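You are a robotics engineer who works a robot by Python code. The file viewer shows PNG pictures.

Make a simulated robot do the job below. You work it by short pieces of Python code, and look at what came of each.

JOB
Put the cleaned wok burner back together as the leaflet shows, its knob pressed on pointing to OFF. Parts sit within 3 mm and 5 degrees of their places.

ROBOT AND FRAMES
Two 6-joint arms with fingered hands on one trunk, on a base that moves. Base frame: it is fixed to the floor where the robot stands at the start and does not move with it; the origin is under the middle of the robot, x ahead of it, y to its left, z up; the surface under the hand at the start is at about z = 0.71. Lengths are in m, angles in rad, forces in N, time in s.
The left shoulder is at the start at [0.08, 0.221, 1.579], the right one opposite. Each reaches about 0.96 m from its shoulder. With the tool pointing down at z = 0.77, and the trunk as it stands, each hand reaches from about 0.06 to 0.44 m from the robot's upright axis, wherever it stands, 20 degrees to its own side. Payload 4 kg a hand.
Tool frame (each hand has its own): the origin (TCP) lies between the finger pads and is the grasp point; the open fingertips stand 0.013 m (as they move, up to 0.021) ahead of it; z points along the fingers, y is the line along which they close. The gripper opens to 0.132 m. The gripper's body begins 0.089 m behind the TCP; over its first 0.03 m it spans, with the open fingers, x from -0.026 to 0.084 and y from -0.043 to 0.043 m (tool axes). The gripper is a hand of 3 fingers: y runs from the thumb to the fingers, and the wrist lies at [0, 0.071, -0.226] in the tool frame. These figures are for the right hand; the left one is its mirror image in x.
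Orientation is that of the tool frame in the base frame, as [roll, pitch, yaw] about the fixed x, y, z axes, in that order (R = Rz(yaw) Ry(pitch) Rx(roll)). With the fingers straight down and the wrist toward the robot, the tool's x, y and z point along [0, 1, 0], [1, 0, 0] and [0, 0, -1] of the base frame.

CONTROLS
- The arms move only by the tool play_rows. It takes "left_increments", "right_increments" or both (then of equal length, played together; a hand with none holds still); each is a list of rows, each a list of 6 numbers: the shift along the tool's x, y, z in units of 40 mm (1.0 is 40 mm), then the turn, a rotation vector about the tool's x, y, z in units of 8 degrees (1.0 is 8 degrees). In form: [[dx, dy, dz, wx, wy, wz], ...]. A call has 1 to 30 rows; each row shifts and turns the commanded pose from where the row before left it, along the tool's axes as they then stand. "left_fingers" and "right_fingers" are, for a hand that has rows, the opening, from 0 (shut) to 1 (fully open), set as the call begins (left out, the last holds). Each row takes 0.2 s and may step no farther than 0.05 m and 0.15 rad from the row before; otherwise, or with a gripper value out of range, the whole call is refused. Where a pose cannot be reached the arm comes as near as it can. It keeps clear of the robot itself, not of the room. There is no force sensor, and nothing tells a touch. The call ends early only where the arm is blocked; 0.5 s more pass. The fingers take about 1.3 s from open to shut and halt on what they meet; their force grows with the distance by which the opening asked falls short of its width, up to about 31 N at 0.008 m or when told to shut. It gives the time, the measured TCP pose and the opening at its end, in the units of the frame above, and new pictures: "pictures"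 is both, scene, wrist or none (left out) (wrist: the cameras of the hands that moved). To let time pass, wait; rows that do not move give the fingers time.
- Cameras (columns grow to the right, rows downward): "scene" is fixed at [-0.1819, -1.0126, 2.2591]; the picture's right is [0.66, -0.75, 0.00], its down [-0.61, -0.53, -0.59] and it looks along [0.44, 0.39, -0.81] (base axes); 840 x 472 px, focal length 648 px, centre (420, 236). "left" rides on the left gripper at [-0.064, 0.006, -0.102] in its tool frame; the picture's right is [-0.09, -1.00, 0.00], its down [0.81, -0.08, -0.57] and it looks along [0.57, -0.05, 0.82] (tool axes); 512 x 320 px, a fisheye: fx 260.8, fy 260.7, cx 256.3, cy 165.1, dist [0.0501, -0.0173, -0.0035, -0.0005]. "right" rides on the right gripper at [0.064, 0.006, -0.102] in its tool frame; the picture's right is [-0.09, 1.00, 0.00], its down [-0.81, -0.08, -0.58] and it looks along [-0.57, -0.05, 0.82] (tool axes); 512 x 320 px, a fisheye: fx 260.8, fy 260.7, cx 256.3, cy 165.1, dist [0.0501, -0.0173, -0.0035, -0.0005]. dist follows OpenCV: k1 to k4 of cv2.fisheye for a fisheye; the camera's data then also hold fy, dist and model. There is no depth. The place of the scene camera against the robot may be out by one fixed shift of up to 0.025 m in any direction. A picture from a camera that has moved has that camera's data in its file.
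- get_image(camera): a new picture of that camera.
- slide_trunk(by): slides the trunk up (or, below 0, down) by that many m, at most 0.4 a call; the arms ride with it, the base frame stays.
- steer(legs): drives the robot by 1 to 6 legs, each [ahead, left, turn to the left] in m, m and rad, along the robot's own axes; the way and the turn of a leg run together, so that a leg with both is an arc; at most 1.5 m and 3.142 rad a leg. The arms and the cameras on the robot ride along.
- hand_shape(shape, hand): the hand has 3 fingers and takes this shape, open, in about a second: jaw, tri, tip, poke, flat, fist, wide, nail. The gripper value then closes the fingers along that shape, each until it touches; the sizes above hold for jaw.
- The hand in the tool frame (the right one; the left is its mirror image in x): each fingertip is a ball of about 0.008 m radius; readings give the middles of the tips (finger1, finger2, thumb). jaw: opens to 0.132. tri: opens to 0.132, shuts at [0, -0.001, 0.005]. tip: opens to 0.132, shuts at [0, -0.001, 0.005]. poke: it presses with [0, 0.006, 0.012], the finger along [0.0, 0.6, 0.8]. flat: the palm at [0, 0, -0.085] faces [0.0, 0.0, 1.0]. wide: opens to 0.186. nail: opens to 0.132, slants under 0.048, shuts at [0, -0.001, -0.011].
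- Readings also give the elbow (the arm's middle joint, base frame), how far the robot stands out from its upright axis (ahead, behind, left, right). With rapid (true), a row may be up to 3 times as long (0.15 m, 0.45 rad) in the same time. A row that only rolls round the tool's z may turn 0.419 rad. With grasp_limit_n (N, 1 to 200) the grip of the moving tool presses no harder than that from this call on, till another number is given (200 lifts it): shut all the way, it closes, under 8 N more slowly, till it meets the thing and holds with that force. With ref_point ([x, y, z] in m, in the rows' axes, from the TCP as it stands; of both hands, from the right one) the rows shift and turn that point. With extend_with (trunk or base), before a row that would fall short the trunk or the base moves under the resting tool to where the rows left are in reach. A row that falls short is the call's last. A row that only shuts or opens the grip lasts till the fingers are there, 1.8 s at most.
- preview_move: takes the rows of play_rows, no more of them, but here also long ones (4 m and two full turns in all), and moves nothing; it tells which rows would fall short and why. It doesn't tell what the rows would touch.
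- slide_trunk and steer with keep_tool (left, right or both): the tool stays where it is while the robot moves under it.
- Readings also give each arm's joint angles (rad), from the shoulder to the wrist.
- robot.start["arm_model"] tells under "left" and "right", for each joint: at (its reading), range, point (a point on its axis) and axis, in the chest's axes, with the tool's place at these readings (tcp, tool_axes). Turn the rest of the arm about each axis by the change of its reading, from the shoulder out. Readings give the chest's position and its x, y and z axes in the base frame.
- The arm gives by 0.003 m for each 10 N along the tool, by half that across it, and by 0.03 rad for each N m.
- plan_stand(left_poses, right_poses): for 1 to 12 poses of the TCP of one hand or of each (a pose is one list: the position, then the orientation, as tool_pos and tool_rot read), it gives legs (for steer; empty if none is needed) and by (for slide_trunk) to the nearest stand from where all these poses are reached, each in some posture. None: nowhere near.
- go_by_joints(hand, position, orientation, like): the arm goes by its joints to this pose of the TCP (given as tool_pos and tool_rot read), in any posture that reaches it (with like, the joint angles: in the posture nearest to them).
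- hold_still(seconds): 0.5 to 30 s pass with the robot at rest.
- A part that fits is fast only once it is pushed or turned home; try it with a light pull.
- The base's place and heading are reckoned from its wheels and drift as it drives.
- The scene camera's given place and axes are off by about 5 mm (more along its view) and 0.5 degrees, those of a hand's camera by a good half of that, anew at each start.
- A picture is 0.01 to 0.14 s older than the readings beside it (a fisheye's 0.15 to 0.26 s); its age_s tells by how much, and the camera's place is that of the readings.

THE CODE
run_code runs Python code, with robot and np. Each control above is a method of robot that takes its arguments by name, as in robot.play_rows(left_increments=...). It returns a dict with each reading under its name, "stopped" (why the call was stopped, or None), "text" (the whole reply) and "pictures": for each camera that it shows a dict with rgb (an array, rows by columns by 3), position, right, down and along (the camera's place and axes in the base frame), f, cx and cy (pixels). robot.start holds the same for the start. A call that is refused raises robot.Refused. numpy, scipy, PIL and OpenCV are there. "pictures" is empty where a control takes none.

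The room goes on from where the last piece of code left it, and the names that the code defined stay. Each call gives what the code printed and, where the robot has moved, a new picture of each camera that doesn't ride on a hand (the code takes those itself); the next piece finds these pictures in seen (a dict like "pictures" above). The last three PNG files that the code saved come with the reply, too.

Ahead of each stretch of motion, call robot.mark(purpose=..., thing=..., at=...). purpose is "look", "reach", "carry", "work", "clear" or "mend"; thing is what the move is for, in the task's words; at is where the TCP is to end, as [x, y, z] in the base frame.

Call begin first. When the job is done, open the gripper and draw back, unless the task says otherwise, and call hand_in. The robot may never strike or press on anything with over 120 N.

Request:
begin()

```text
The code runs in /workdir/runs/start0.
time: 0.0
left_tool_pos: [0.6212, 0.023, 1.0347]
left_tool_rot: [-3.141, 0.0, 1.571]
left_grip_width: 0.1317
left_shape: jaw
left_fingertips: [[-0.0122, 0.0734, 0.005], [0.0117, 0.0738, 0.0046], [0.0011, -0.0754, 0.0041]]
left_joint angles: [-0.312, 0.885, 0.0, 0.471, 0.222, -2.019, 0.34]
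left_elbow: [0.379, 0.1234, 1.3712]
right_tool_pos: [0.2887, -0.5922, 0.9385]
right_tool_rot: [-3.141, -0.001, 1.571]
right_grip_width: 0.1318
right_shape: jaw
right_fingertips: [[0.0123, 0.0735, 0.0052], [-0.0126, 0.0737, 0.0056], [0.0004, -0.0753, 0.0033]]
right_joint angles: [0.927, 0.229, 0.0, 1.286, -0.578, -1.92, -1.016]
right_elbow: [0.1546, -0.3188, 1.2215]
trunk travel left (down, up): [-0.831, 0.009]
robot x, y, heading: [-0.0015, 0.0015, -0.002]
stands out: [0.756, 0.29, 0.309, 0.645]
chest position: [0.0046, -0.0023, 1.5787]
chest axes: [[1.0, 0.0, -0.0027], [0.0, 1.0, 0.0014], [0.0027, -0.0014, 1.0]]
at 0 s; pictures: scene
```

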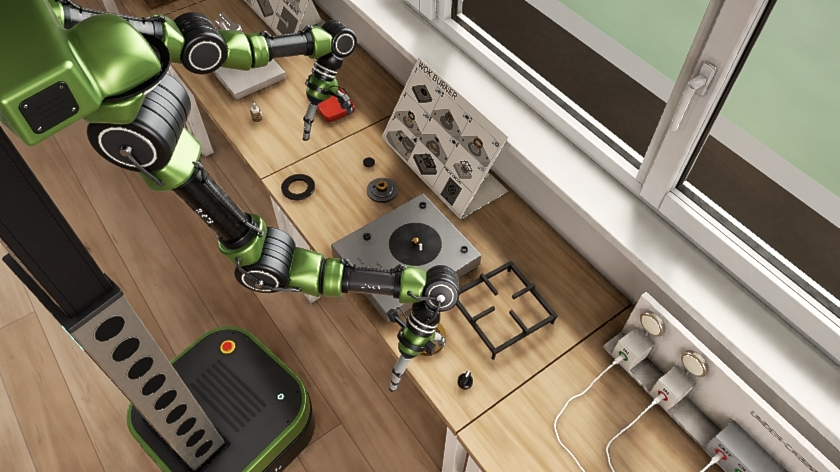

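```python
from PIL import Image
import cv2
print(robot.start.keys())
P={}
for c in ['scene','left','right']:
    r=robot.get_image(camera=c)
    P[c]=r['pictures'][c]
    print(c,{k:v for k,v in P[c].items() if k!='rgb'})
def up(rgb,box,s):
    im=Image.fromarray(rgb).crop(box); return im.resize((int(im.width*s),int(im.height*s)),Image.LANCZOS)
up(P['scene']['rgb'],(360,40,530,230),6).save('a.png')
up(P['left']['rgb'],(0,0,512,320),2.5).save('b.png')
up(P['right']['rgb'],(0,0,512,320),2.5).save('c.png')
print(robot.start['arm_model'])
```

```text
dict_keys(['stopped', 'text', 'time', 'left_tool_pos', 'left_tool_rot', 'left_grip_width', 'left_shape', 'left_fingertips', 'left_joint angles', 'left_elbow', 'right_tool_pos', 'right_tool_rot', 'right_grip_width', 'right_shape', 'right_fingertips', 'right_joint angles', 'right_elbow', 'trunk travel left (down, up)', 'robot x, y, heading', 'stands out', 'chest position', 'chest axes', 'pictures', 'arm_model'])
scene {'position': array([-0.1819, -1.0126,  2.2591]), 'right': array([ 0.6604, -0.7509,  0.    ]), 'down': array([-0.6078, -0.5346, -0.5871]), 'along': array([ 0.4408,  0.3878, -0.8095]), 'f': 648.4, 'cx': 420.0, 'cy': 236.0, 'age_s': 0.077}
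left {'position': array([ 0.6271, -0.0399,  1.1352]), 'right': array([-0.9956, -0.0934,  0.0024]), 'down': array([-0.075,  0.814,  0.576]), 'along': array([-0.0557,  0.5733, -0.8174]), 'f': 260.8, 'cx': 256.3, 'cy': 165.1, 'fy': 260.7, 'dist': array([ 0.0501, -0.0173, -0.0035, -0.0005]), 'model': 'fisheye', 'age_s': 0.196}
right {'position': array([ 0.2954, -0.5285,  1.0394]), 'right': array([ 9.957e-01, -9.240e-02, -5.000e-04]), 'down': array([-0.0753, -0.8149,  0.5747]), 'along': array([-0.0535, -0.5722, -0.8184]), 'f': 260.8, 'cx': 256.3, 'cy': 165.1, 'fy': 260.7, 'dist': array([ 0.0501, -0.0173, -0.0035, -0.0005]), 'model': 'fisheye', 'age_s': 0.184}
{'left': {'at': [-0.31259, 0.88523, 0.0, 0.47159, 0.22096, -2.0197, 0.33982], 'range': [[-1.8675, 1.8675], [-1.15192, 2.16421], [0.0, 0.0], [0.03491, 2.56563], [-2.86234, 2.86234], [-2.00713, 2.00713], [-3.00197, 3.00197]], 'point': [[0.0754, 0.2233, 0.1036], [0.0757, 0.2231, 0.0], [0.1588, 0.1962, -0.0709], [0.3753, 0.1262, -0.2071], [0.4696, 0.0957, -0.2671], [0.686, 0.0257, -0.3158], [0.6412, 0.0256, -0.3696]], 'axis': [[-0.0027, 0.0014, 1.0], [-0.3075, -0.9515, 0.0005], [0.0, 0.0, 0.0], [-0.3075, -0.9515, 0.0005], [-0.9304, 0.3008, 0.2094], [-0.2563, -0.9424, 0.2149], [0.6398, 0.0012, 0.7686]], 'slides': [False, False, False, False, False, False, False], 'tcp': [0.6162, 0.0253, -0.5417], 'tool_axes': [[0.0001, 1.0, -0.0017], [1.0, -0.0001, 0.0039], [0.0039, -0.0017, -1.0]]}, 'right': {'at': [0.92729, 0.22934, 0.0, 1.28701, -0.57805, -1.92021, -1.01631], 'range': [[-1.8675, 1.8675], [-1.15192, 2.16421], [0.0, 0.0], [0.03491, 2.56563], [-2.86234, 2.86234], [-2.00713, 2.00713], [-3.00197, 3.00197]], 'point': [[0.0754, -0.2184, 0.1043], [0.0757, -0.2186, 0.0007], [0.0914, -0.2392, -0.1088], [0.15, -0.3168, -0.3555], [0.2144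, -0.4027, -0.3991], [0.3538, -0.5885, -0.4111], [0.3091, -0.5886, -0.4649]], 'axis': [[0.0027, -0.0014, -1.0], [-0.8, -0.6, -0.0013], [0.0, 0.0, 0.0], [-0.8, -0.6, -0.0013], [0.5992, -0.7989, -0.0517], [-0.6537, -0.5255, 0.5446], [-0.6394, -0.0014, -0.7688]], 'slides': [False, False, False, False, False, False, False], 'tcp': [0.2841, -0.5889, -0.637], 'tool_axes': [[0.0, 1.0, -0.0018], [1.0, 0.0, 0.0044], [0.0044, -0.0018, -1.0]]}}
at 0 s; pictures: a.png, b.png, c.png
```

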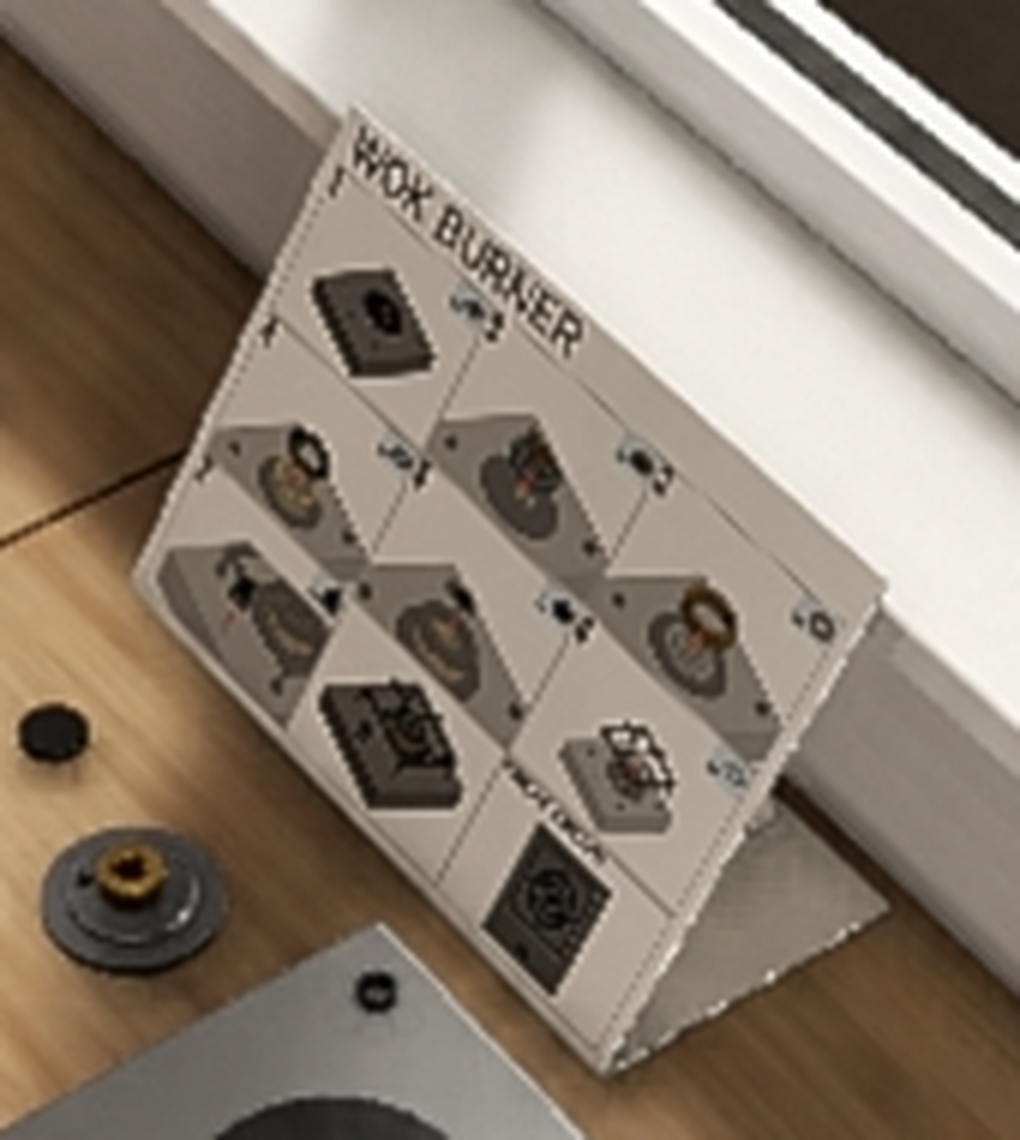

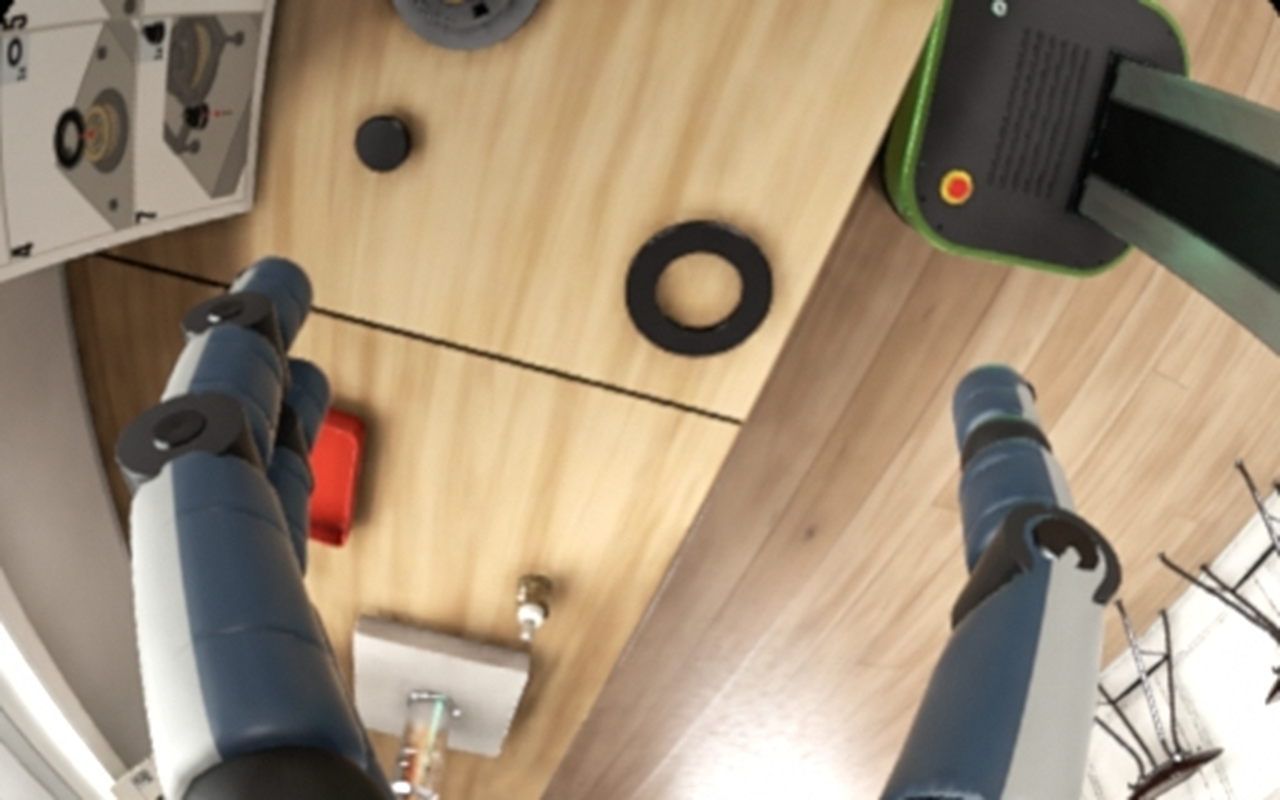

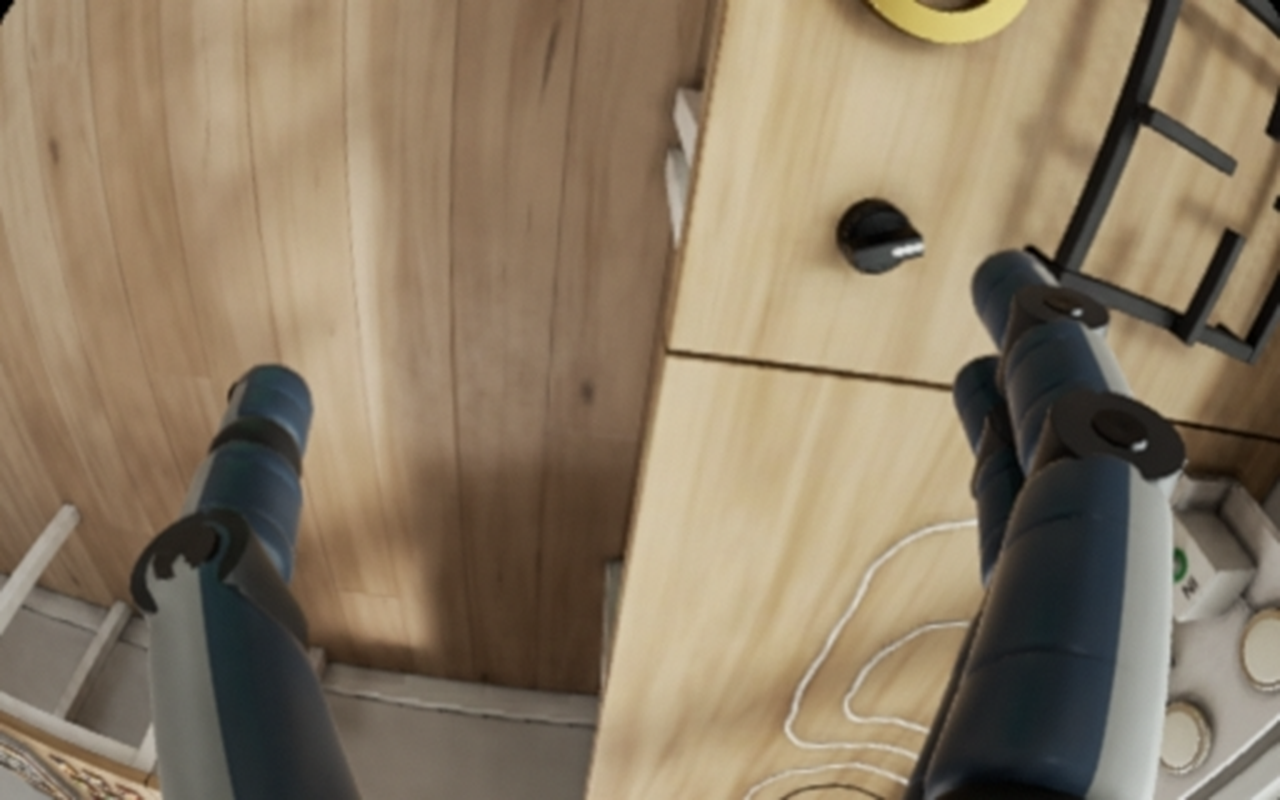

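```python
from scipy.spatial.transform import Rotation as Rot
def ray(p,u,v):
    if p.get('model')=='fisheye':
        K=np.array([[p['f'],0,p['cx']],[0,p['fy'],p['cy']],[0,0,1.]])
        x,y=cv2.fisheye.undistortPoints(np.array([[[u,v]]],float),K,np.array(p['dist']))[0,0]
    else:
        x=(u-p['cx'])/p['f']; y=(v-p['cy'])/p['f']
    d=x*p['right']+y*p['down']+p['along']; return d/np.linalg.norm(d)
def hit(p,u,v,z):
    d=ray(p,u,v); o=p['position']; return o+d*(z-o[2])/d[2]
def proj(p,X):
    X=np.asarray(X,float); D=X-p['position']
    x=D@p['right']; y=D@p['down']; z=D@p['along']
    if p.get('model')=='fisheye':
        r=np.hypot(x,y); th=np.arctan2(r,z); k=p['dist']
        td=th*(1+k[0]*th**2+k[1]*th**4+k[2]*th**6+k[3]*th**8)
        s=td/np.maximum(r,1e-9)
        u=p['cx']+p['f']*x*s; v=p['cy']+p['fy']*y*s
        u=np.where(th>1.5,-1e4,u)
        return np.stack([u,v],-1)
    return np.stack([p['cx']+p['f']*x/z,p['cy']+p['f']*y/z],-1)
def ortho(p,cx,cy,hx,hy,z,res=0.001,grid=0.05,gain=1.0,gamma=1.0):
    # up = +x, left = +y
    xs=np.arange(cx+hx,cx-hx,-res); ys=np.arange(cy+hy,cy-hy,-res)
    X,Y=np.meshgrid(xs,ys,indexing='ij')
    uv=proj(p,np.stack([X,Y,np.full_like(X,z)],-1)).astype(np.float32)
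    im=cv2.remap(p['rgb'],uv[...,0],uv[...,1],cv2.INTER_CUBIC)
    if gain!=1 or gamma!=1: im=np.clip(255*gain*(im/255.)**gamma,0,255).astype(np.uint8)
    im=np.ascontiguousarray(im)
    if grid:
        for gx in np.arange(np.ceil((cx-hx)/grid)*grid,cx+hx,grid):
            r=int(round((cx+hx-gx)/res)); cv2.line(im,(0,r),(12,r),(0,255,255),1); cv2.putText(im,'%.3f'%gx,(14,r+4),0,0.4,(0,255,255),1)
            for gy in np.arange(np.ceil((cy-hy)/grid)*grid,cy+hy,grid):
                c=int(round((cy+hy-gy)/res)); cv2.circle(im,(c,r),1,(0,255,255),-1)
        for gy in np.arange(np.ceil((cy-hy)/grid)*grid,cy+hy,grid):
            c=int(round((cy+hy-gy)/res)); cv2.line(im,(c,0),(c,12),(0,255,255),1); cv2.putText(im,'%.3f'%gy,(c-20,24),0,0.4,(0,255,255),1)
    return Image.fromarray(im)
def tri(obs):
    A=np.zeros((3,3)); b=np.zeros(3)
    for p,u,v in obs:
        d=ray(p,u,v); M=np.eye(3)-np.outer(d,d); A+=M; b+=M@p['position']
    X=np.linalg.solve(A,b)
    return X,[np.round(proj(p,X)-[u,v],1) for p,u,v in obs]
np.set_printoptions(precision=4,suppress=True)
ortho(P['scene'],0.55,-0.2,0.4,0.6,0.71,0.001,0.1).save('a.png')
up(P['scene']['rgb'],(270,140,490,320),6).save('b.png')
up(P['scene']['rgb'],(370,240,570,410),6).save('c.png')
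print(tri([(P['scene'],298,186),(P['left'],699/2.5,287/2.5)]))
print(tri([(P['scene'],369,162),(P['left'],383/2.5,143/2.5)]))
print(tri([(P['scene'],465.5,381),(P['right'],875/2.5,236/2.5)]))
```

```text
(array([0.5638, 0.1553, 0.6917]), [array([0.4, 0.2]), array([0.3, 0.8])])
(array([0.7944, 0.0624, 0.6854]), [array([ 1.3, -0.6]), array([2.6, 1.1])])
(array([ 0.4073, -0.6553,  0.7014]), [array([ 1.7, -2.2]), array([-5.1, -0.6])])
at 0 s; pictures: a.png, b.png, c.png
```

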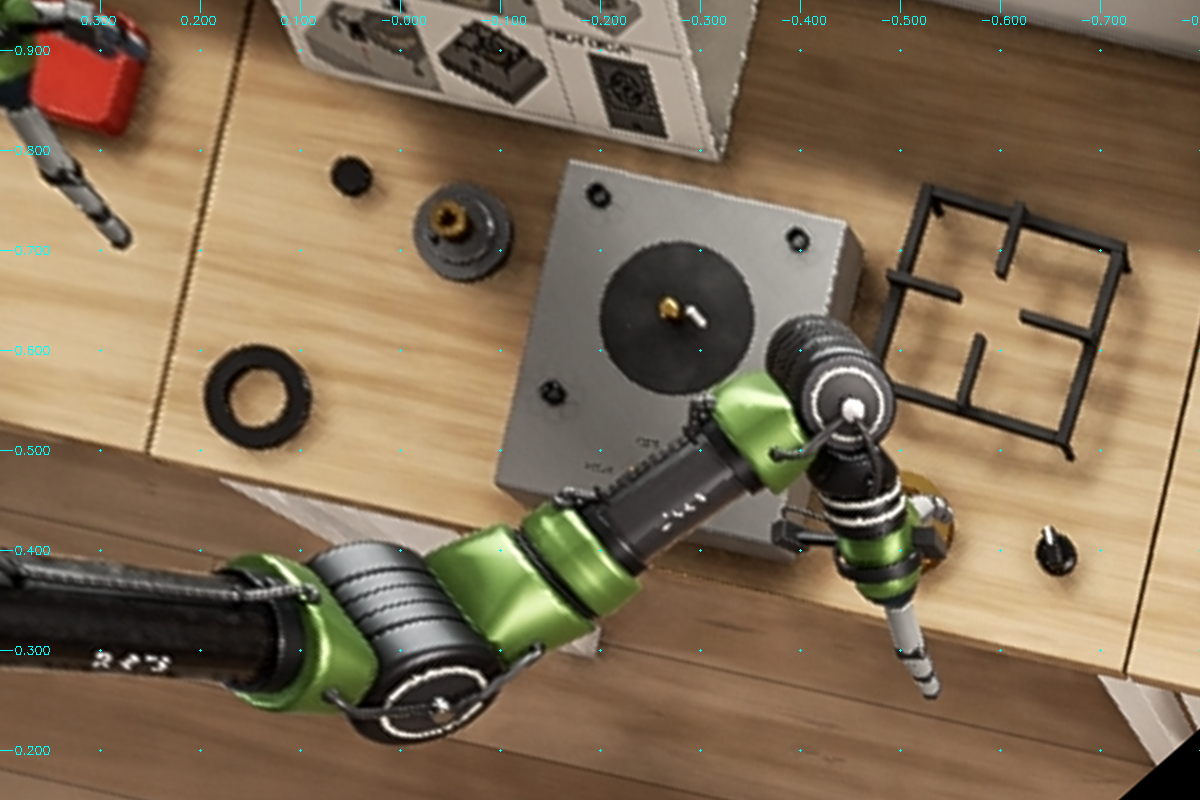

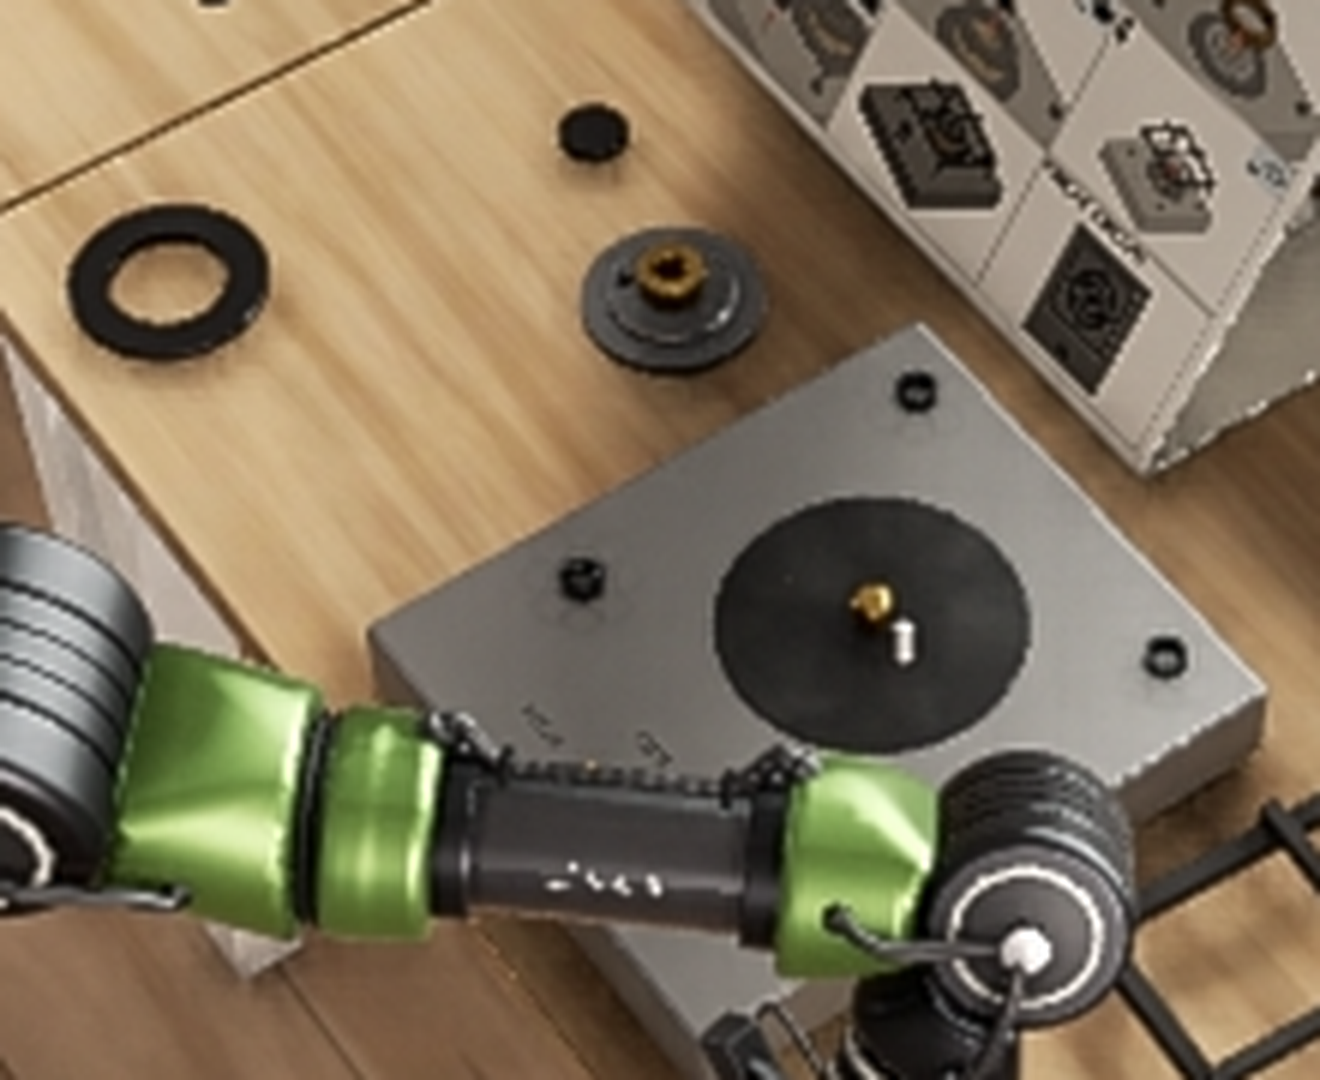

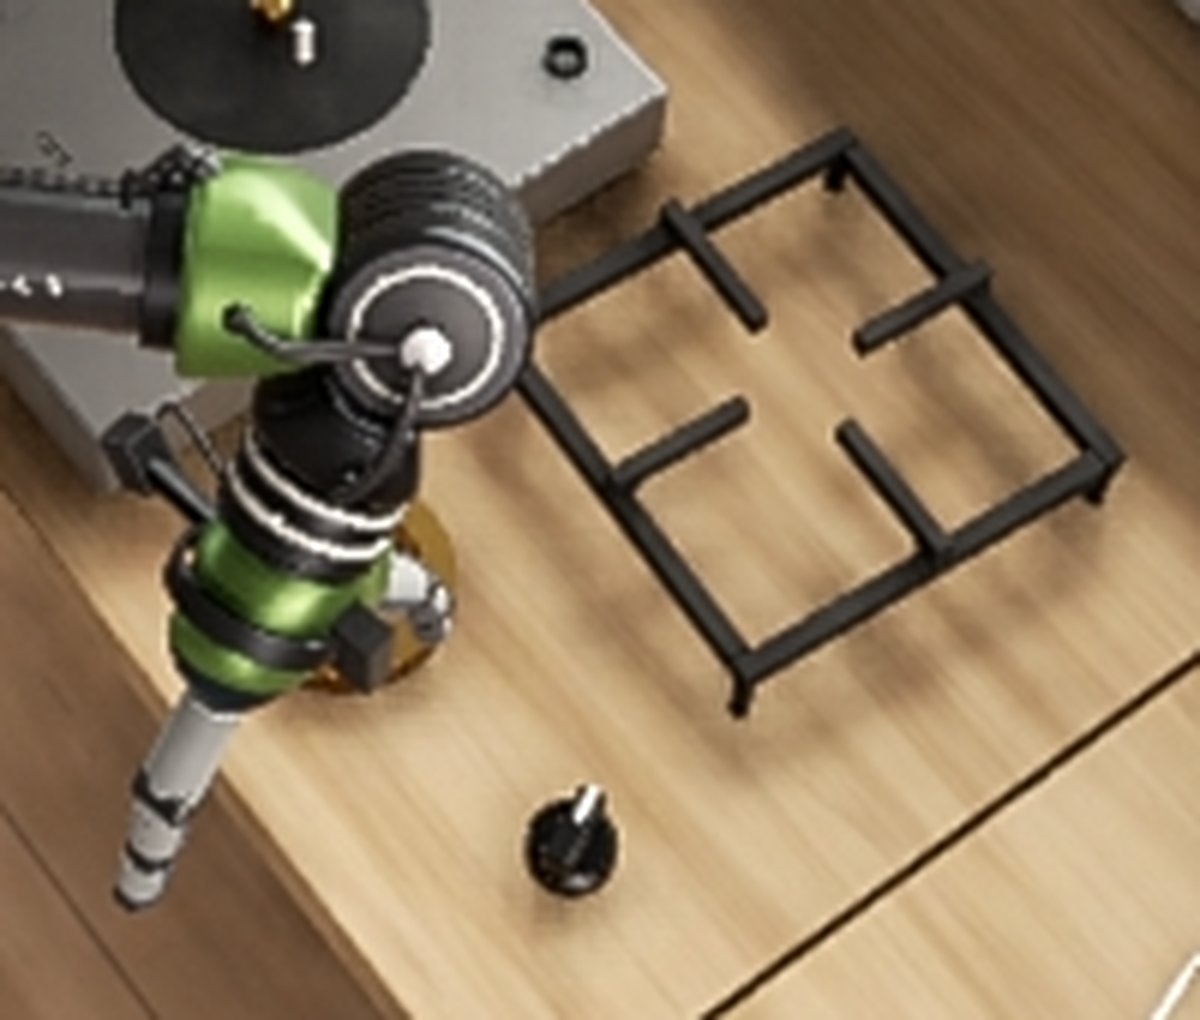

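```python
from scipy.optimize import least_squares
AM=robot.start['arm_model']
def fk(side,q):
    m=AM[side]; R=np.eye(3); t=np.zeros(3); pts=[]
    for i in range(7):
        a=np.array(m['axis'][i]); p=np.array(m['point'][i])
        pts.append(R@p+t)
        if np.linalg.norm(a)<.5: continue
        Ri=Rot.from_rotvec(a/np.linalg.norm(a)*(q[i]-m['at'][i])).as_matrix()
        t=t+R@(p-Ri@p); R=R@Ri
    T=np.array(m['tool_axes']).T
    U,_,V=np.linalg.svd(T); T=U@V
    return R@np.array(m['tcp'])+t, R@T, pts
IDX=[0,1,3,4,5,6]
def ik(side,pos,R,chest,q0):
    cp,ch=chest; Rc=Rot.from_euler('z',ch).as_matrix()
    p=Rc.T@(np.array(pos)-cp); Rt=Rc.T@R
    def f(x):
        q=np.zeros(7); q[IDX]=x; a,b,_=fk(side,q)
        return np.r_[a-p,0.2*Rot.from_matrix(b@Rt.T).as_rotvec()]
    s=least_squares(f,np.array(q0)[IDX],method='lm')
    q=np.zeros(7); q[IDX]=s.x
    rg=np.array(AM[side]['range'])[IDX]
    mar=np.minimum(s.x-rg[:,0],rg[:,1]-s.x)
    return q,np.linalg.norm(s.fun),mar.min()
def Rdown(yaw): return Rot.from_euler('xyz',[np.pi,0,yaw]).as_matrix()
# yaw = direction of tool x ; tool y = yaw-90deg
s=P['scene']
for n,(u,v,z) in dict(leg=(312,303,0),basefr=(313,405,0.2),basefl=(240,330,0.2),leg2=(447,440,0.65),edge1=(262,179,0.7),edge2=(458,433,0.7),lf1=(383,137,0.7),lf2=(461,218,0.7)).items(): print(n,hit(s,u,v,z))
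def scan(side,pos,chest,yaws):
    q=np.array(AM[side]['at']); out=[]
    for y in yaws:
        q2,e,m=ik(side,pos,Rdown(np.radians(y)),chest,q)
        if e<1e-4: q=q2
        out.append('%d:%s'%(y,('%.2f'%m if e<1e-4 else 'X')))
    return ' '.join(out)
for cz in [1.40,1.33,1.26]:
    chest=(np.array([0.06,-0.14,cz]),-0.22)
    print('chest z',cz)
    for side,n,pos in [('left','body',(0.73,-0.05,0.73)),('left','cap',(0.79,0.06,0.72)),('left','bring',(0.56,0.15,0.72)),('left','hob',(0.61,-0.25,0.78)),('left','hobhi',(0.61,-0.25,0.88)),
        ('right','brass',(0.44,-0.5,0.72)),('right','grate',(0.63,-0.59,0.75)),('right','knob',(0.4,-0.655,0.72)),('right','hob',(0.61,-0.25,0.78)),('right','spindle',(0.45,-0.22,0.78))]:
        print(side,n,scan(side,pos,chest,range(90,-181,-30) if side=='left' else range(90,361,30)))
```

```text
leg [0.5139 0.1755 0.    ]
basefr [ 0.1891 -0.216   0.2   ]
basefl [0.2079 0.1814 0.2   ]
leg2 [ 0.2665 -0.7078  0.65  ]
edge1 [0.5038 0.2583 0.7   ]
edge2 [ 0.2834 -0.7264  0.7   ]
lf1 [0.8922 0.0969 0.7   ]
lf2 [ 0.7998 -0.3145  0.7   ]
chest z 1.4
left body 90:X 60:X 30:X 0:X -30:-0.31 -60:-0.54 -90:-0.65 -120:-1.32 -150:-2.10 -180:-2.52
left cap 90:X 60:X 30:X 0:X -30:X -60:0.50 -90:-0.14 -120:-1.14 -150:X -180:X
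left bring 90:-0.06 60:0.05 30:0.26 0:0.56 -30:0.91 -60:0.35 -90:-0.54 -120:-1.24 -150:-1.71 -180:-2.11
left hob 90:0.12 60:0.10 30:0.10 0:0.18 -30:0.38 -60:0.66 -90:0.72 -120:0.02 -150:-0.74 -180:-1.32
left hobhi 90:-0.22 60:-0.32 30:-0.28 0:-0.11 -30:0.14 -60:0.43 -90:0.57 -120:-0.01 -150:-0.63 -180:-1.15
right brass 90:-0.06 120:0.08 150:0.32 180:0.63 210:0.90 240:0.16 270:-0.73 300:-1.36 330:-1.80 360:-2.20
right grate 90:X 120:X 150:X 180:0.58 210:0.84 240:0.10 270:-0.77 300:-1.43 330:-2.01 360:X
right knob 90:0.09 120:0.29 150:0.58 180:0.91 210:0.38 240:-0.51 270:-1.21 300:-1.69 330:-2.11 360:-2.53
right hob 90:X 120:X 150:0.19 180:0.34 210:0.61 240:0.86 270:0.20 300:-0.58 330:-1.21 360:-1.70
right spindle 90:-0.22 120:-0.26 150:-0.15 180:0.07 210:0.37 240:0.70 270:0.43 300:-0.34 330:-1.02 360:-1.51
chest z 1.33
left body 90:X 60:X 30:0.21 0:0.35 -30:0.60 -60:0.80 -90:0.15 -120:-0.60 -150:-1.21 -180:-1.70
left cap 90:X 60:X 30:X 0:X -30:0.75 -60:0.63 -90:-0.14 -120:-0.91 -150:-1.50 -180:X
left bring 90:-0.28 60:-0.15 30:0.09 0:0.40 -30:0.74 -60:0.28 -90:-0.48 -120:-1.11 -150:-1.57 -180:-1.98
left hob 90:-0.14 60:-0.22 30:-0.19 0:-0.04 -30:0.21 -60:0.50 -90:0.61 -120:-0.01 -150:-0.66 -180:-1.20
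left hobhi 90:-0.39 60:-0.51 30:-0.46 0:-0.26 -30:0.00 -60:0.28 -90:0.49 -120:-0.03 -150:-0.57 -180:-1.04
right brass 90:-0.27 120:-0.11 150:0.15 180:0.48 210:0.76 240:0.12 270:-0.65 300:-1.23 330:-1.67 360:-2.08
right grate 90:X 120:X 150:0.39 180:0.64 210:0.72 240:0.06 270:-0.67 300:-1.26 330:-1.75 360:-2.24
right knob 90:-0.12 120:0.11 150:0.41 180:0.74 210:0.30 240:-0.45 270:-1.08 300:-1.56 330:-1.97 360:-2.42
right hob 90:-0.18 120:-0.18 150:-0.06 180:0.16 210:0.44 240:0.72 270:0.15 300:-0.51 330:-1.09 360:-1.56
right spindle 90:-0.41 120:-0.46 150:-0.33 180:-0.09 210:0.21 240:0.53 270:0.35 300:-0.31 330:-0.92 360:-1.38
chest z 1.26
left body 90:-0.17 60:-0.16 30:-0.05 0:0.16 -30:0.44 -60:0.69 -90:0.11 -120:-0.54 -150:-1.10 -180:-1.56
left cap 90:X 60:X 30:0.26 0:0.40 -30:0.65 -60:0.52 -90:-0.14 -120:-0.80 -150:-1.34 -180:-1.83
left bring 90:-0.48 60:-0.32 30:-0.06 0:0.25 -30:0.57 -60:0.22 -90:-0.43 -120:-1.00 -150:-1.44 -180:-1.84
left hob 90:-0.32 60:-0.43 30:-0.39 0:-0.20 -30:0.06 -60:0.34 -90:0.52 -120:-0.02 -150:-0.59 -180:-1.09
left hobhi 90:-0.53 60:-0.68 30:-0.61 0:-0.39 -30:-0.12 -60:0.15 -90:0.36 -120:-0.04 -150:-0.51 -180:-0.94
right brass 90:-0.47 120:-0.28 150:0.00 180:0.32 210:0.57 240:0.08 270:-0.58 300:-1.12 330:-1.54 360:-1.93
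right grate 90:-0.08 120:0.00 150:0.21 180:0.47 210:0.62 240:0.03 270:-0.60 300:-1.14 330:-1.61 360:-2.08
right knob 90:-0.30 120:-0.04 150:0.26 180:0.57 210:0.24 240:-0.41 270:-0.98 300:-1.43 330:-1.83 360:-2.29
right hob 90:-0.40 120:-0.39 150:-0.23 180:0.01 210:0.29 240:0.56 270:0.11 300:-0.47 330:-0.99 360:-1.43
right spindle 90:-0.60 120:-0.65 150:-0.50 180:-0.24 210:0.06 240:0.36 270:0.29 300:-0.28 330:-0.82 360:-1.25
at 0 s; pictures: none, as the robot has not moved
```

```python
def multi(cam,n=4):
    ps=[robot.get_image(camera=cam)['pictures'][cam] for _ in range(n)]
    p=dict(ps[-1]); p['rgb']=np.mean([q['rgb'].astype(float) for q in ps],0).round().astype(np.uint8); return p
def cat(ims,ax=1):
    ims=[np.array(i) for i in ims]
    if ax==1:
        h=max(i.shape[0] for i in ims); ims=[np.pad(i,((0,h-i.shape[0]),(0,6),(0,0))) for i in ims]
    else:
        w=max(i.shape[1] for i in ims); ims=[np.pad(i,((0,6),(0,w-i.shape[1]),(0,0))) for i in ims]
    return Image.fromarray(np.concatenate(ims,ax))
S0=multi('scene',6); L0=multi('left',4); R0=multi('right',4)
cat([ortho(S0,0.725,-0.055,0.07,0.07,0.71,0.00025,0.02,gamma=0.7),ortho(L0,0.725,-0.055,0.07,0.07,0.71,0.00025,0.02,gamma=0.7)]).save('a.png')
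ortho(S0,0.58,-0.26,0.22,0.22,0.75,0.0004,0.05,gamma=0.8).save('b.png')
# leaflet, rectified
src=np.float32([[418.5,57.5],[507.5,137.5],[461,218.5],[382.5,136.5]]); dst=np.float32([[20,20],[1180,20],[1180,950],[20,950]])
Image.fromarray(cv2.warpPerspective(S0['rgb'],cv2.getPerspectiveTransform(src,dst),(1200,970),flags=cv2.INTER_CUBIC)).save('c.png')
```

```text
at 0 s; pictures: a.png, b.png, c.png
```

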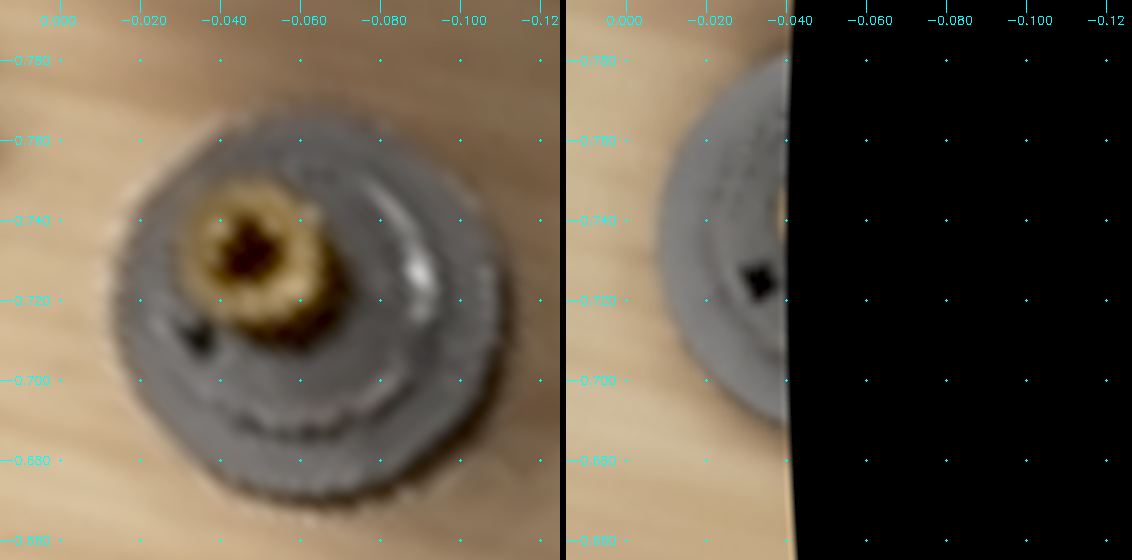

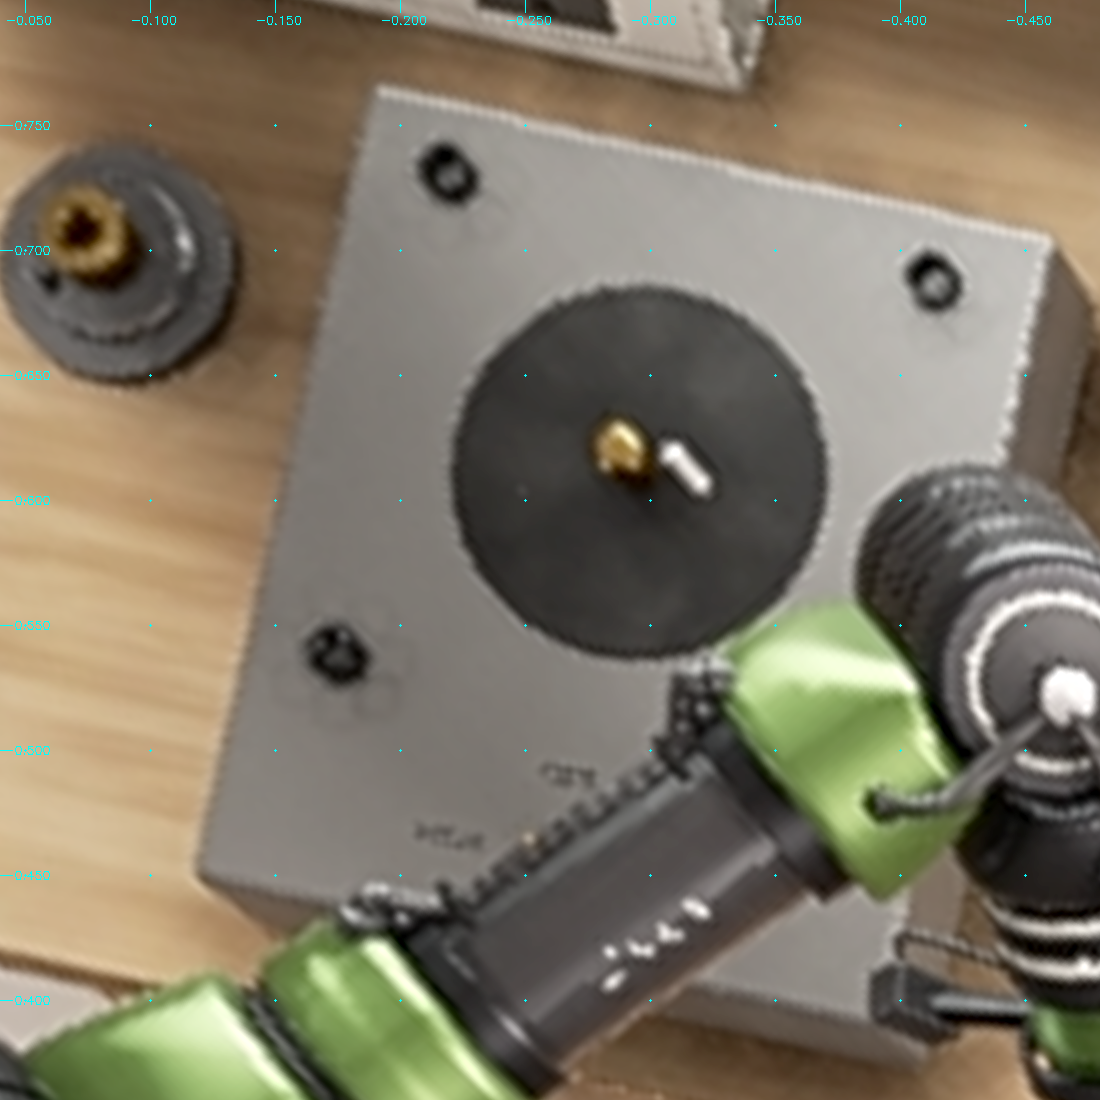

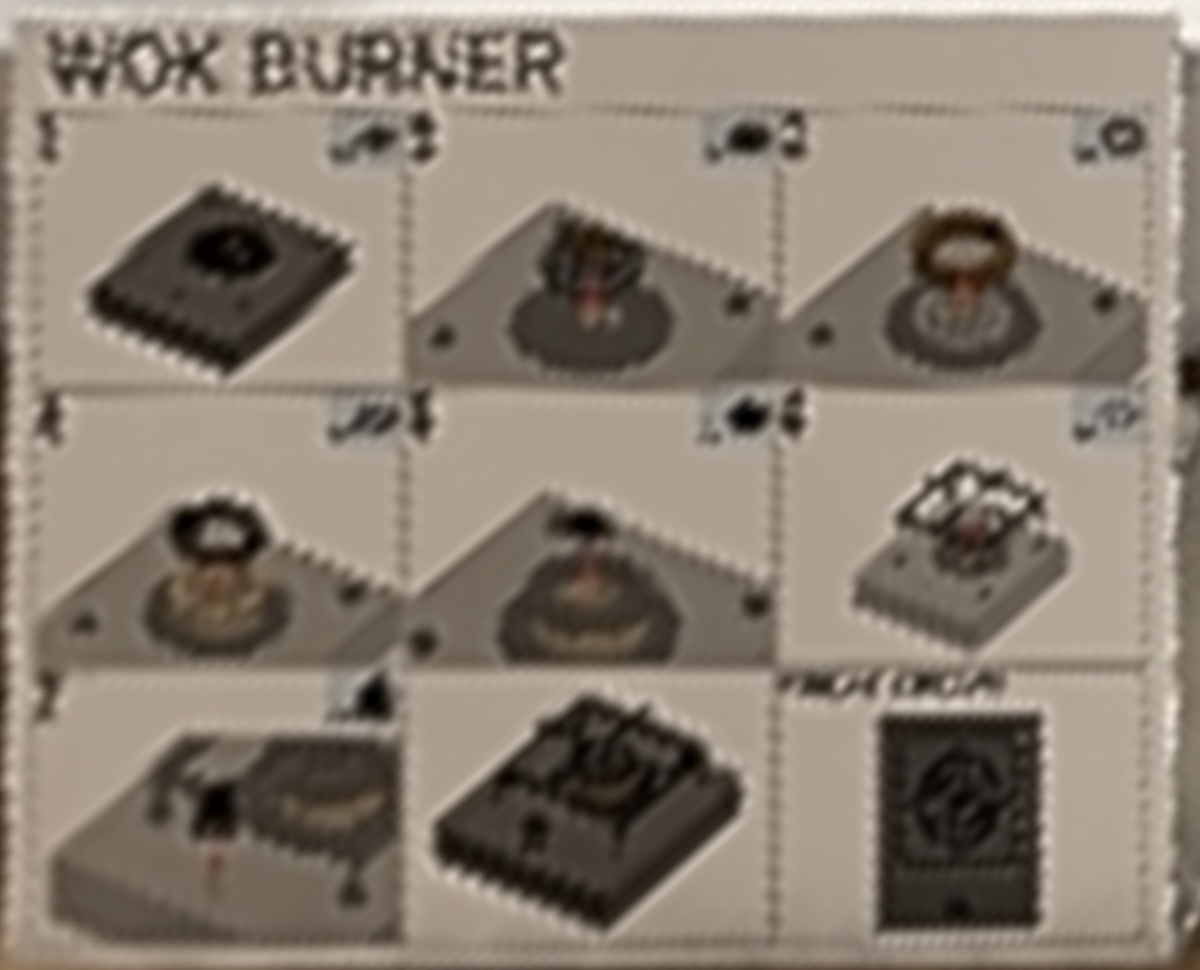

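```python
for bx,by,cz in [(0.11,-0.155,1.42),(0.11,-0.155,1.38),(0.08,-0.13,1.38)]:
    chest=(np.array([bx,by,cz]),-0.22)
    print('chest',chest)
    for side,n,pos in [('left','body',(0.735,-0.057,0.735)),('left','cap',(0.79,0.06,0.715)),('left','bring',(0.56,0.15,0.715)),('left','hob',(0.62,-0.28,0.78)),('left','hobhi',(0.62,-0.28,0.83)),
        ('right','brass',(0.44,-0.5,0.72)),('right','grate',(0.63,-0.59,0.75)),('right','knob',(0.4,-0.655,0.72)),('right','hob',(0.62,-0.28,0.78)),('right','spindle',(0.46,-0.25,0.78))]:
        print(side,n,scan(side,pos,chest,range(90,-121,-30) if side=='left' else range(90,301,30)))
```

```text
chest (array([ 0.11 , -0.155,  1.42 ]), -0.22)
left body 90:X 60:X 30:X 0:0.51 -30:0.76 -60:0.95 -90:0.21 -120:-0.69
left cap 90:X 60:X 30:X 0:X -30:0.52 -60:0.76 -90:-0.19 -120:-1.13
left bring 90:-0.02 60:0.11 30:0.34 0:0.65 -30:0.96 -60:0.27 -90:-0.72 -120:-1.39
left hob 90:0.12 60:0.07 30:0.08 0:0.16 -30:0.36 -60:0.64 -90:0.82 -120:0.13
left hobhi 90:-0.05 60:-0.15 30:-0.13 0:0.00 -30:0.23 -60:0.52 -90:0.74 -120:0.10
right brass 90:-0.04 120:0.11 150:0.35 180:0.67 210:0.90 240:0.18 270:-0.81 300:-1.44
right grate 90:X 120:X 150:0.55 180:0.79 210:0.85 240:0.09 270:-0.78 300:-1.42
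right knob 90:0.11 120:0.33 150:0.63 180:0.98 210:0.32 240:-0.64 270:-1.33 300:-1.78
right hob 90:-2.29 120:-2.30 150:-2.39 180:-2.59 210:-2.87 240:-3.18 270:-3.41 300:-3.38
right spindle 90:-0.19 120:-0.23 150:-0.13 180:0.09 210:0.39 240:0.73 270:0.48 300:-0.35
chest (array([ 0.11 , -0.155,  1.38 ]), -0.22)
left body 90:0.16 60:0.15 30:0.20 0:0.37 -30:0.65 -60:0.86 -90:0.18 -120:-0.63
left cap 90:X 60:X 30:X 0:0.49 -30:0.82 -60:0.66 -90:-0.19 -120:-1.01
left bring 90:-0.14 60:-0.00 30:0.24 0:0.56 -30:0.86 -60:0.23 -90:-0.66 -120:-1.31
left hob 90:-0.02 60:-0.11 30:-0.09 0:0.03 -30:0.25 -60:0.54 -90:0.75 -120:0.11
left hobhi 90:-0.17 60:-0.28 30:-0.26 0:-0.11 -30:0.14 -60:0.43 -90:0.68 -120:0.08
right brass 90:-0.16 120:-0.00 150:0.25 180:0.58 210:0.80 240:0.15 270:-0.75 300:-1.37
right grate 90:X 120:0.24 150:0.41 180:0.68 210:0.77 240:0.06 270:-0.72 300:-1.32
right knob 90:-0.00 120:0.23 150:0.54 180:0.88 210:0.27 240:-0.59 270:-1.25 300:-1.70
right hob 90:-0.14 120:-0.13 150:-0.00 180:0.22 210:0.51 240:0.79 270:0.16 300:-0.57
right spindle 90:-0.31 120:-0.35 150:-0.24 180:-0.01 210:0.30 240:0.64 270:0.43 300:-0.33
chest (array([ 0.08, -0.13,  1.38]), -0.22)
left body 90:X 60:X 30:X 0:-0.23 -30:-0.52 -60:-0.71 -90:-0.80 -120:-1.05
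left cap 90:X 60:X 30:X 0:X -30:0.54 -60:0.76 -90:-0.11 -120:-0.99
left bring 90:-0.14 60:-0.02 30:0.20 0:0.51 -30:0.86 -60:0.36 -90:-0.51 -120:-1.21
left hob 90:0.11 60:0.13 30:-0.01 0:-0.29 -30:-0.54 -60:-0.75 -90:-0.90 -120:-0.97
left hobhi 90:-0.07 60:-0.16 30:-0.14 0:-0.02 -30:0.20 -60:0.48 -90:0.69 -120:0.09
right brass 90:-0.13 120:0.03 150:0.29 180:0.61 210:0.82 240:0.08 270:-0.78 300:-1.37
right grate 90:X 120:X 150:0.51 180:0.76 210:0.77 240:0.04 270:-0.77 300:-1.38
right knob 90:0.03 120:0.26 150:0.56 180:0.89 210:0.28 240:-0.57 270:-1.23 300:-1.69
right hob 90:-0.06 120:-0.04 150:0.07 180:0.29 210:0.57 240:0.74 270:0.08 300:-0.65
right spindle 90:-0.31 120:-0.33 150:-0.19 180:0.05 210:0.37 240:0.70 270:0.30 300:-0.46
at 0 s; pictures: none, as the robot has not moved
```

```python
ST={'r':robot.start}
def upd(r):
    ST['r']=r
    if r.get('stopped'): print('STOPPED:',r['stopped'])
    return r
def pose(side):
    r=ST['r']; return np.array(r[side+'_tool_pos']),Rot.from_euler('xyz',r[side+'_tool_rot']).as_matrix()
def show(side):
    r=ST['r']; print(side,np.array(r[side+'_tool_pos']),np.degrees(r[side+'_tool_rot']).round(2),'w',r[side+'_grip_width'],'q',r[side+'_joint angles'],'chest',r['chest position'],'t',r['time'])
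robot.mark(purpose='reach',thing='burner body',at=[0.735,-0.057,0.735])
r=upd(robot.steer(legs=[[0.126,-0.142,-0.22]]))
print(r['text'])
if not r['stopped']:
    r=upd(robot.slide_trunk(by=-0.14)); print(r['text'])
S1=multi('scene',4); L1=multi('left',3); R1=multi('right',3)
up(L1['rgb'],(0,0,512,320),2.5).save('a.png')
ortho(S1,0.56,-0.33,0.25,0.4,0.75,0.0006,0.05,gamma=0.8).save('b.png')
```

```text
time: 2.5
left_tool_pos: [0.7215, -0.263, 1.0338]
left_tool_rot: [-3.14, -0.002, 1.356]
left_grip_width: 0.1317
left_shape: jaw
left_fingertips: [[-0.0122, 0.0734, 0.005], [0.0117, 0.0738, 0.0046], [0.0011, -0.0754, 0.0041]]
left_joint angles: [-0.312, 0.887, 0.0, 0.468, 0.22, -2.019, 0.34]
left_elbow: [0.5075, -0.1138, 1.3689]
right_tool_pos: [0.2661, -0.7938, 0.9391]
right_tool_rot: [-3.14, -0.001, 1.357]
right_grip_width: 0.1318
right_shape: jaw
right_fingertips: [[0.0123, 0.0735, 0.0052], [-0.0126, 0.0737, 0.0056], [0.0004, -0.0753, 0.0033]]
right_joint angles: [0.927, 0.23, 0.0, 1.285, -0.578, -1.92, -1.016]
right_elbow: [0.1904, -0.4992, 1.221]
trunk travel left (down, up): [-0.831, 0.009]
robot x, y, heading: [0.1097, -0.1552, -0.218]
stands out: [0.755, 0.29, 0.31, 0.645]
chest position: [0.113, -0.1555, 1.5776]
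chest axes: [[0.9769, -0.2139, -0.0022], [0.2139, 0.9769, 0.0005], [0.002, -0.001, 1.0]]
time: 4.9
left_tool_pos: [0.7227, -0.2626, 0.8946]
left_tool_rot: [-3.139, -0.002, 1.354]
left_grip_width: 0.1317
left_shape: jaw
left_fingertips: [[-0.0122, 0.0734, 0.005], [0.0117, 0.0738, 0.0046], [0.0011, -0.0754, 0.0041]]
left_joint angles: [-0.312, 0.887, 0.0, 0.468, 0.22, -2.018, 0.339]
left_elbow: [0.5087, -0.1117, 1.2326]
right_tool_pos: [0.2656, -0.7928, 0.7989]
right_tool_rot: [-3.14, -0.001, 1.355]
right_grip_width: 0.1318
right_shape: jaw
right_fingertips: [[0.0123, 0.0735, 0.0052], [-0.0126, 0.0737, 0.0056], [0.0004, -0.0753, 0.0033]]
right_joint angles: [0.929, 0.23, 0.0, 1.283, -0.578, -1.92, -1.016]
right_elbow: [0.1905, -0.4983, 1.0836]
trunk travel left (down, up): [-0.691, 0.149]
robot x, y, heading: [0.1098, -0.1552, -0.218]
stands out: [0.755, 0.29, 0.309, 0.646]
chest position: [0.1143, -0.1562, 1.4394]
chest axes: [[0.9768, -0.214, -0.0026], [0.214, 0.9768, 0.0014], [0.0022, -0.0019, 1.0]]
at 5 s; pictures: scene, a.png, b.png
```

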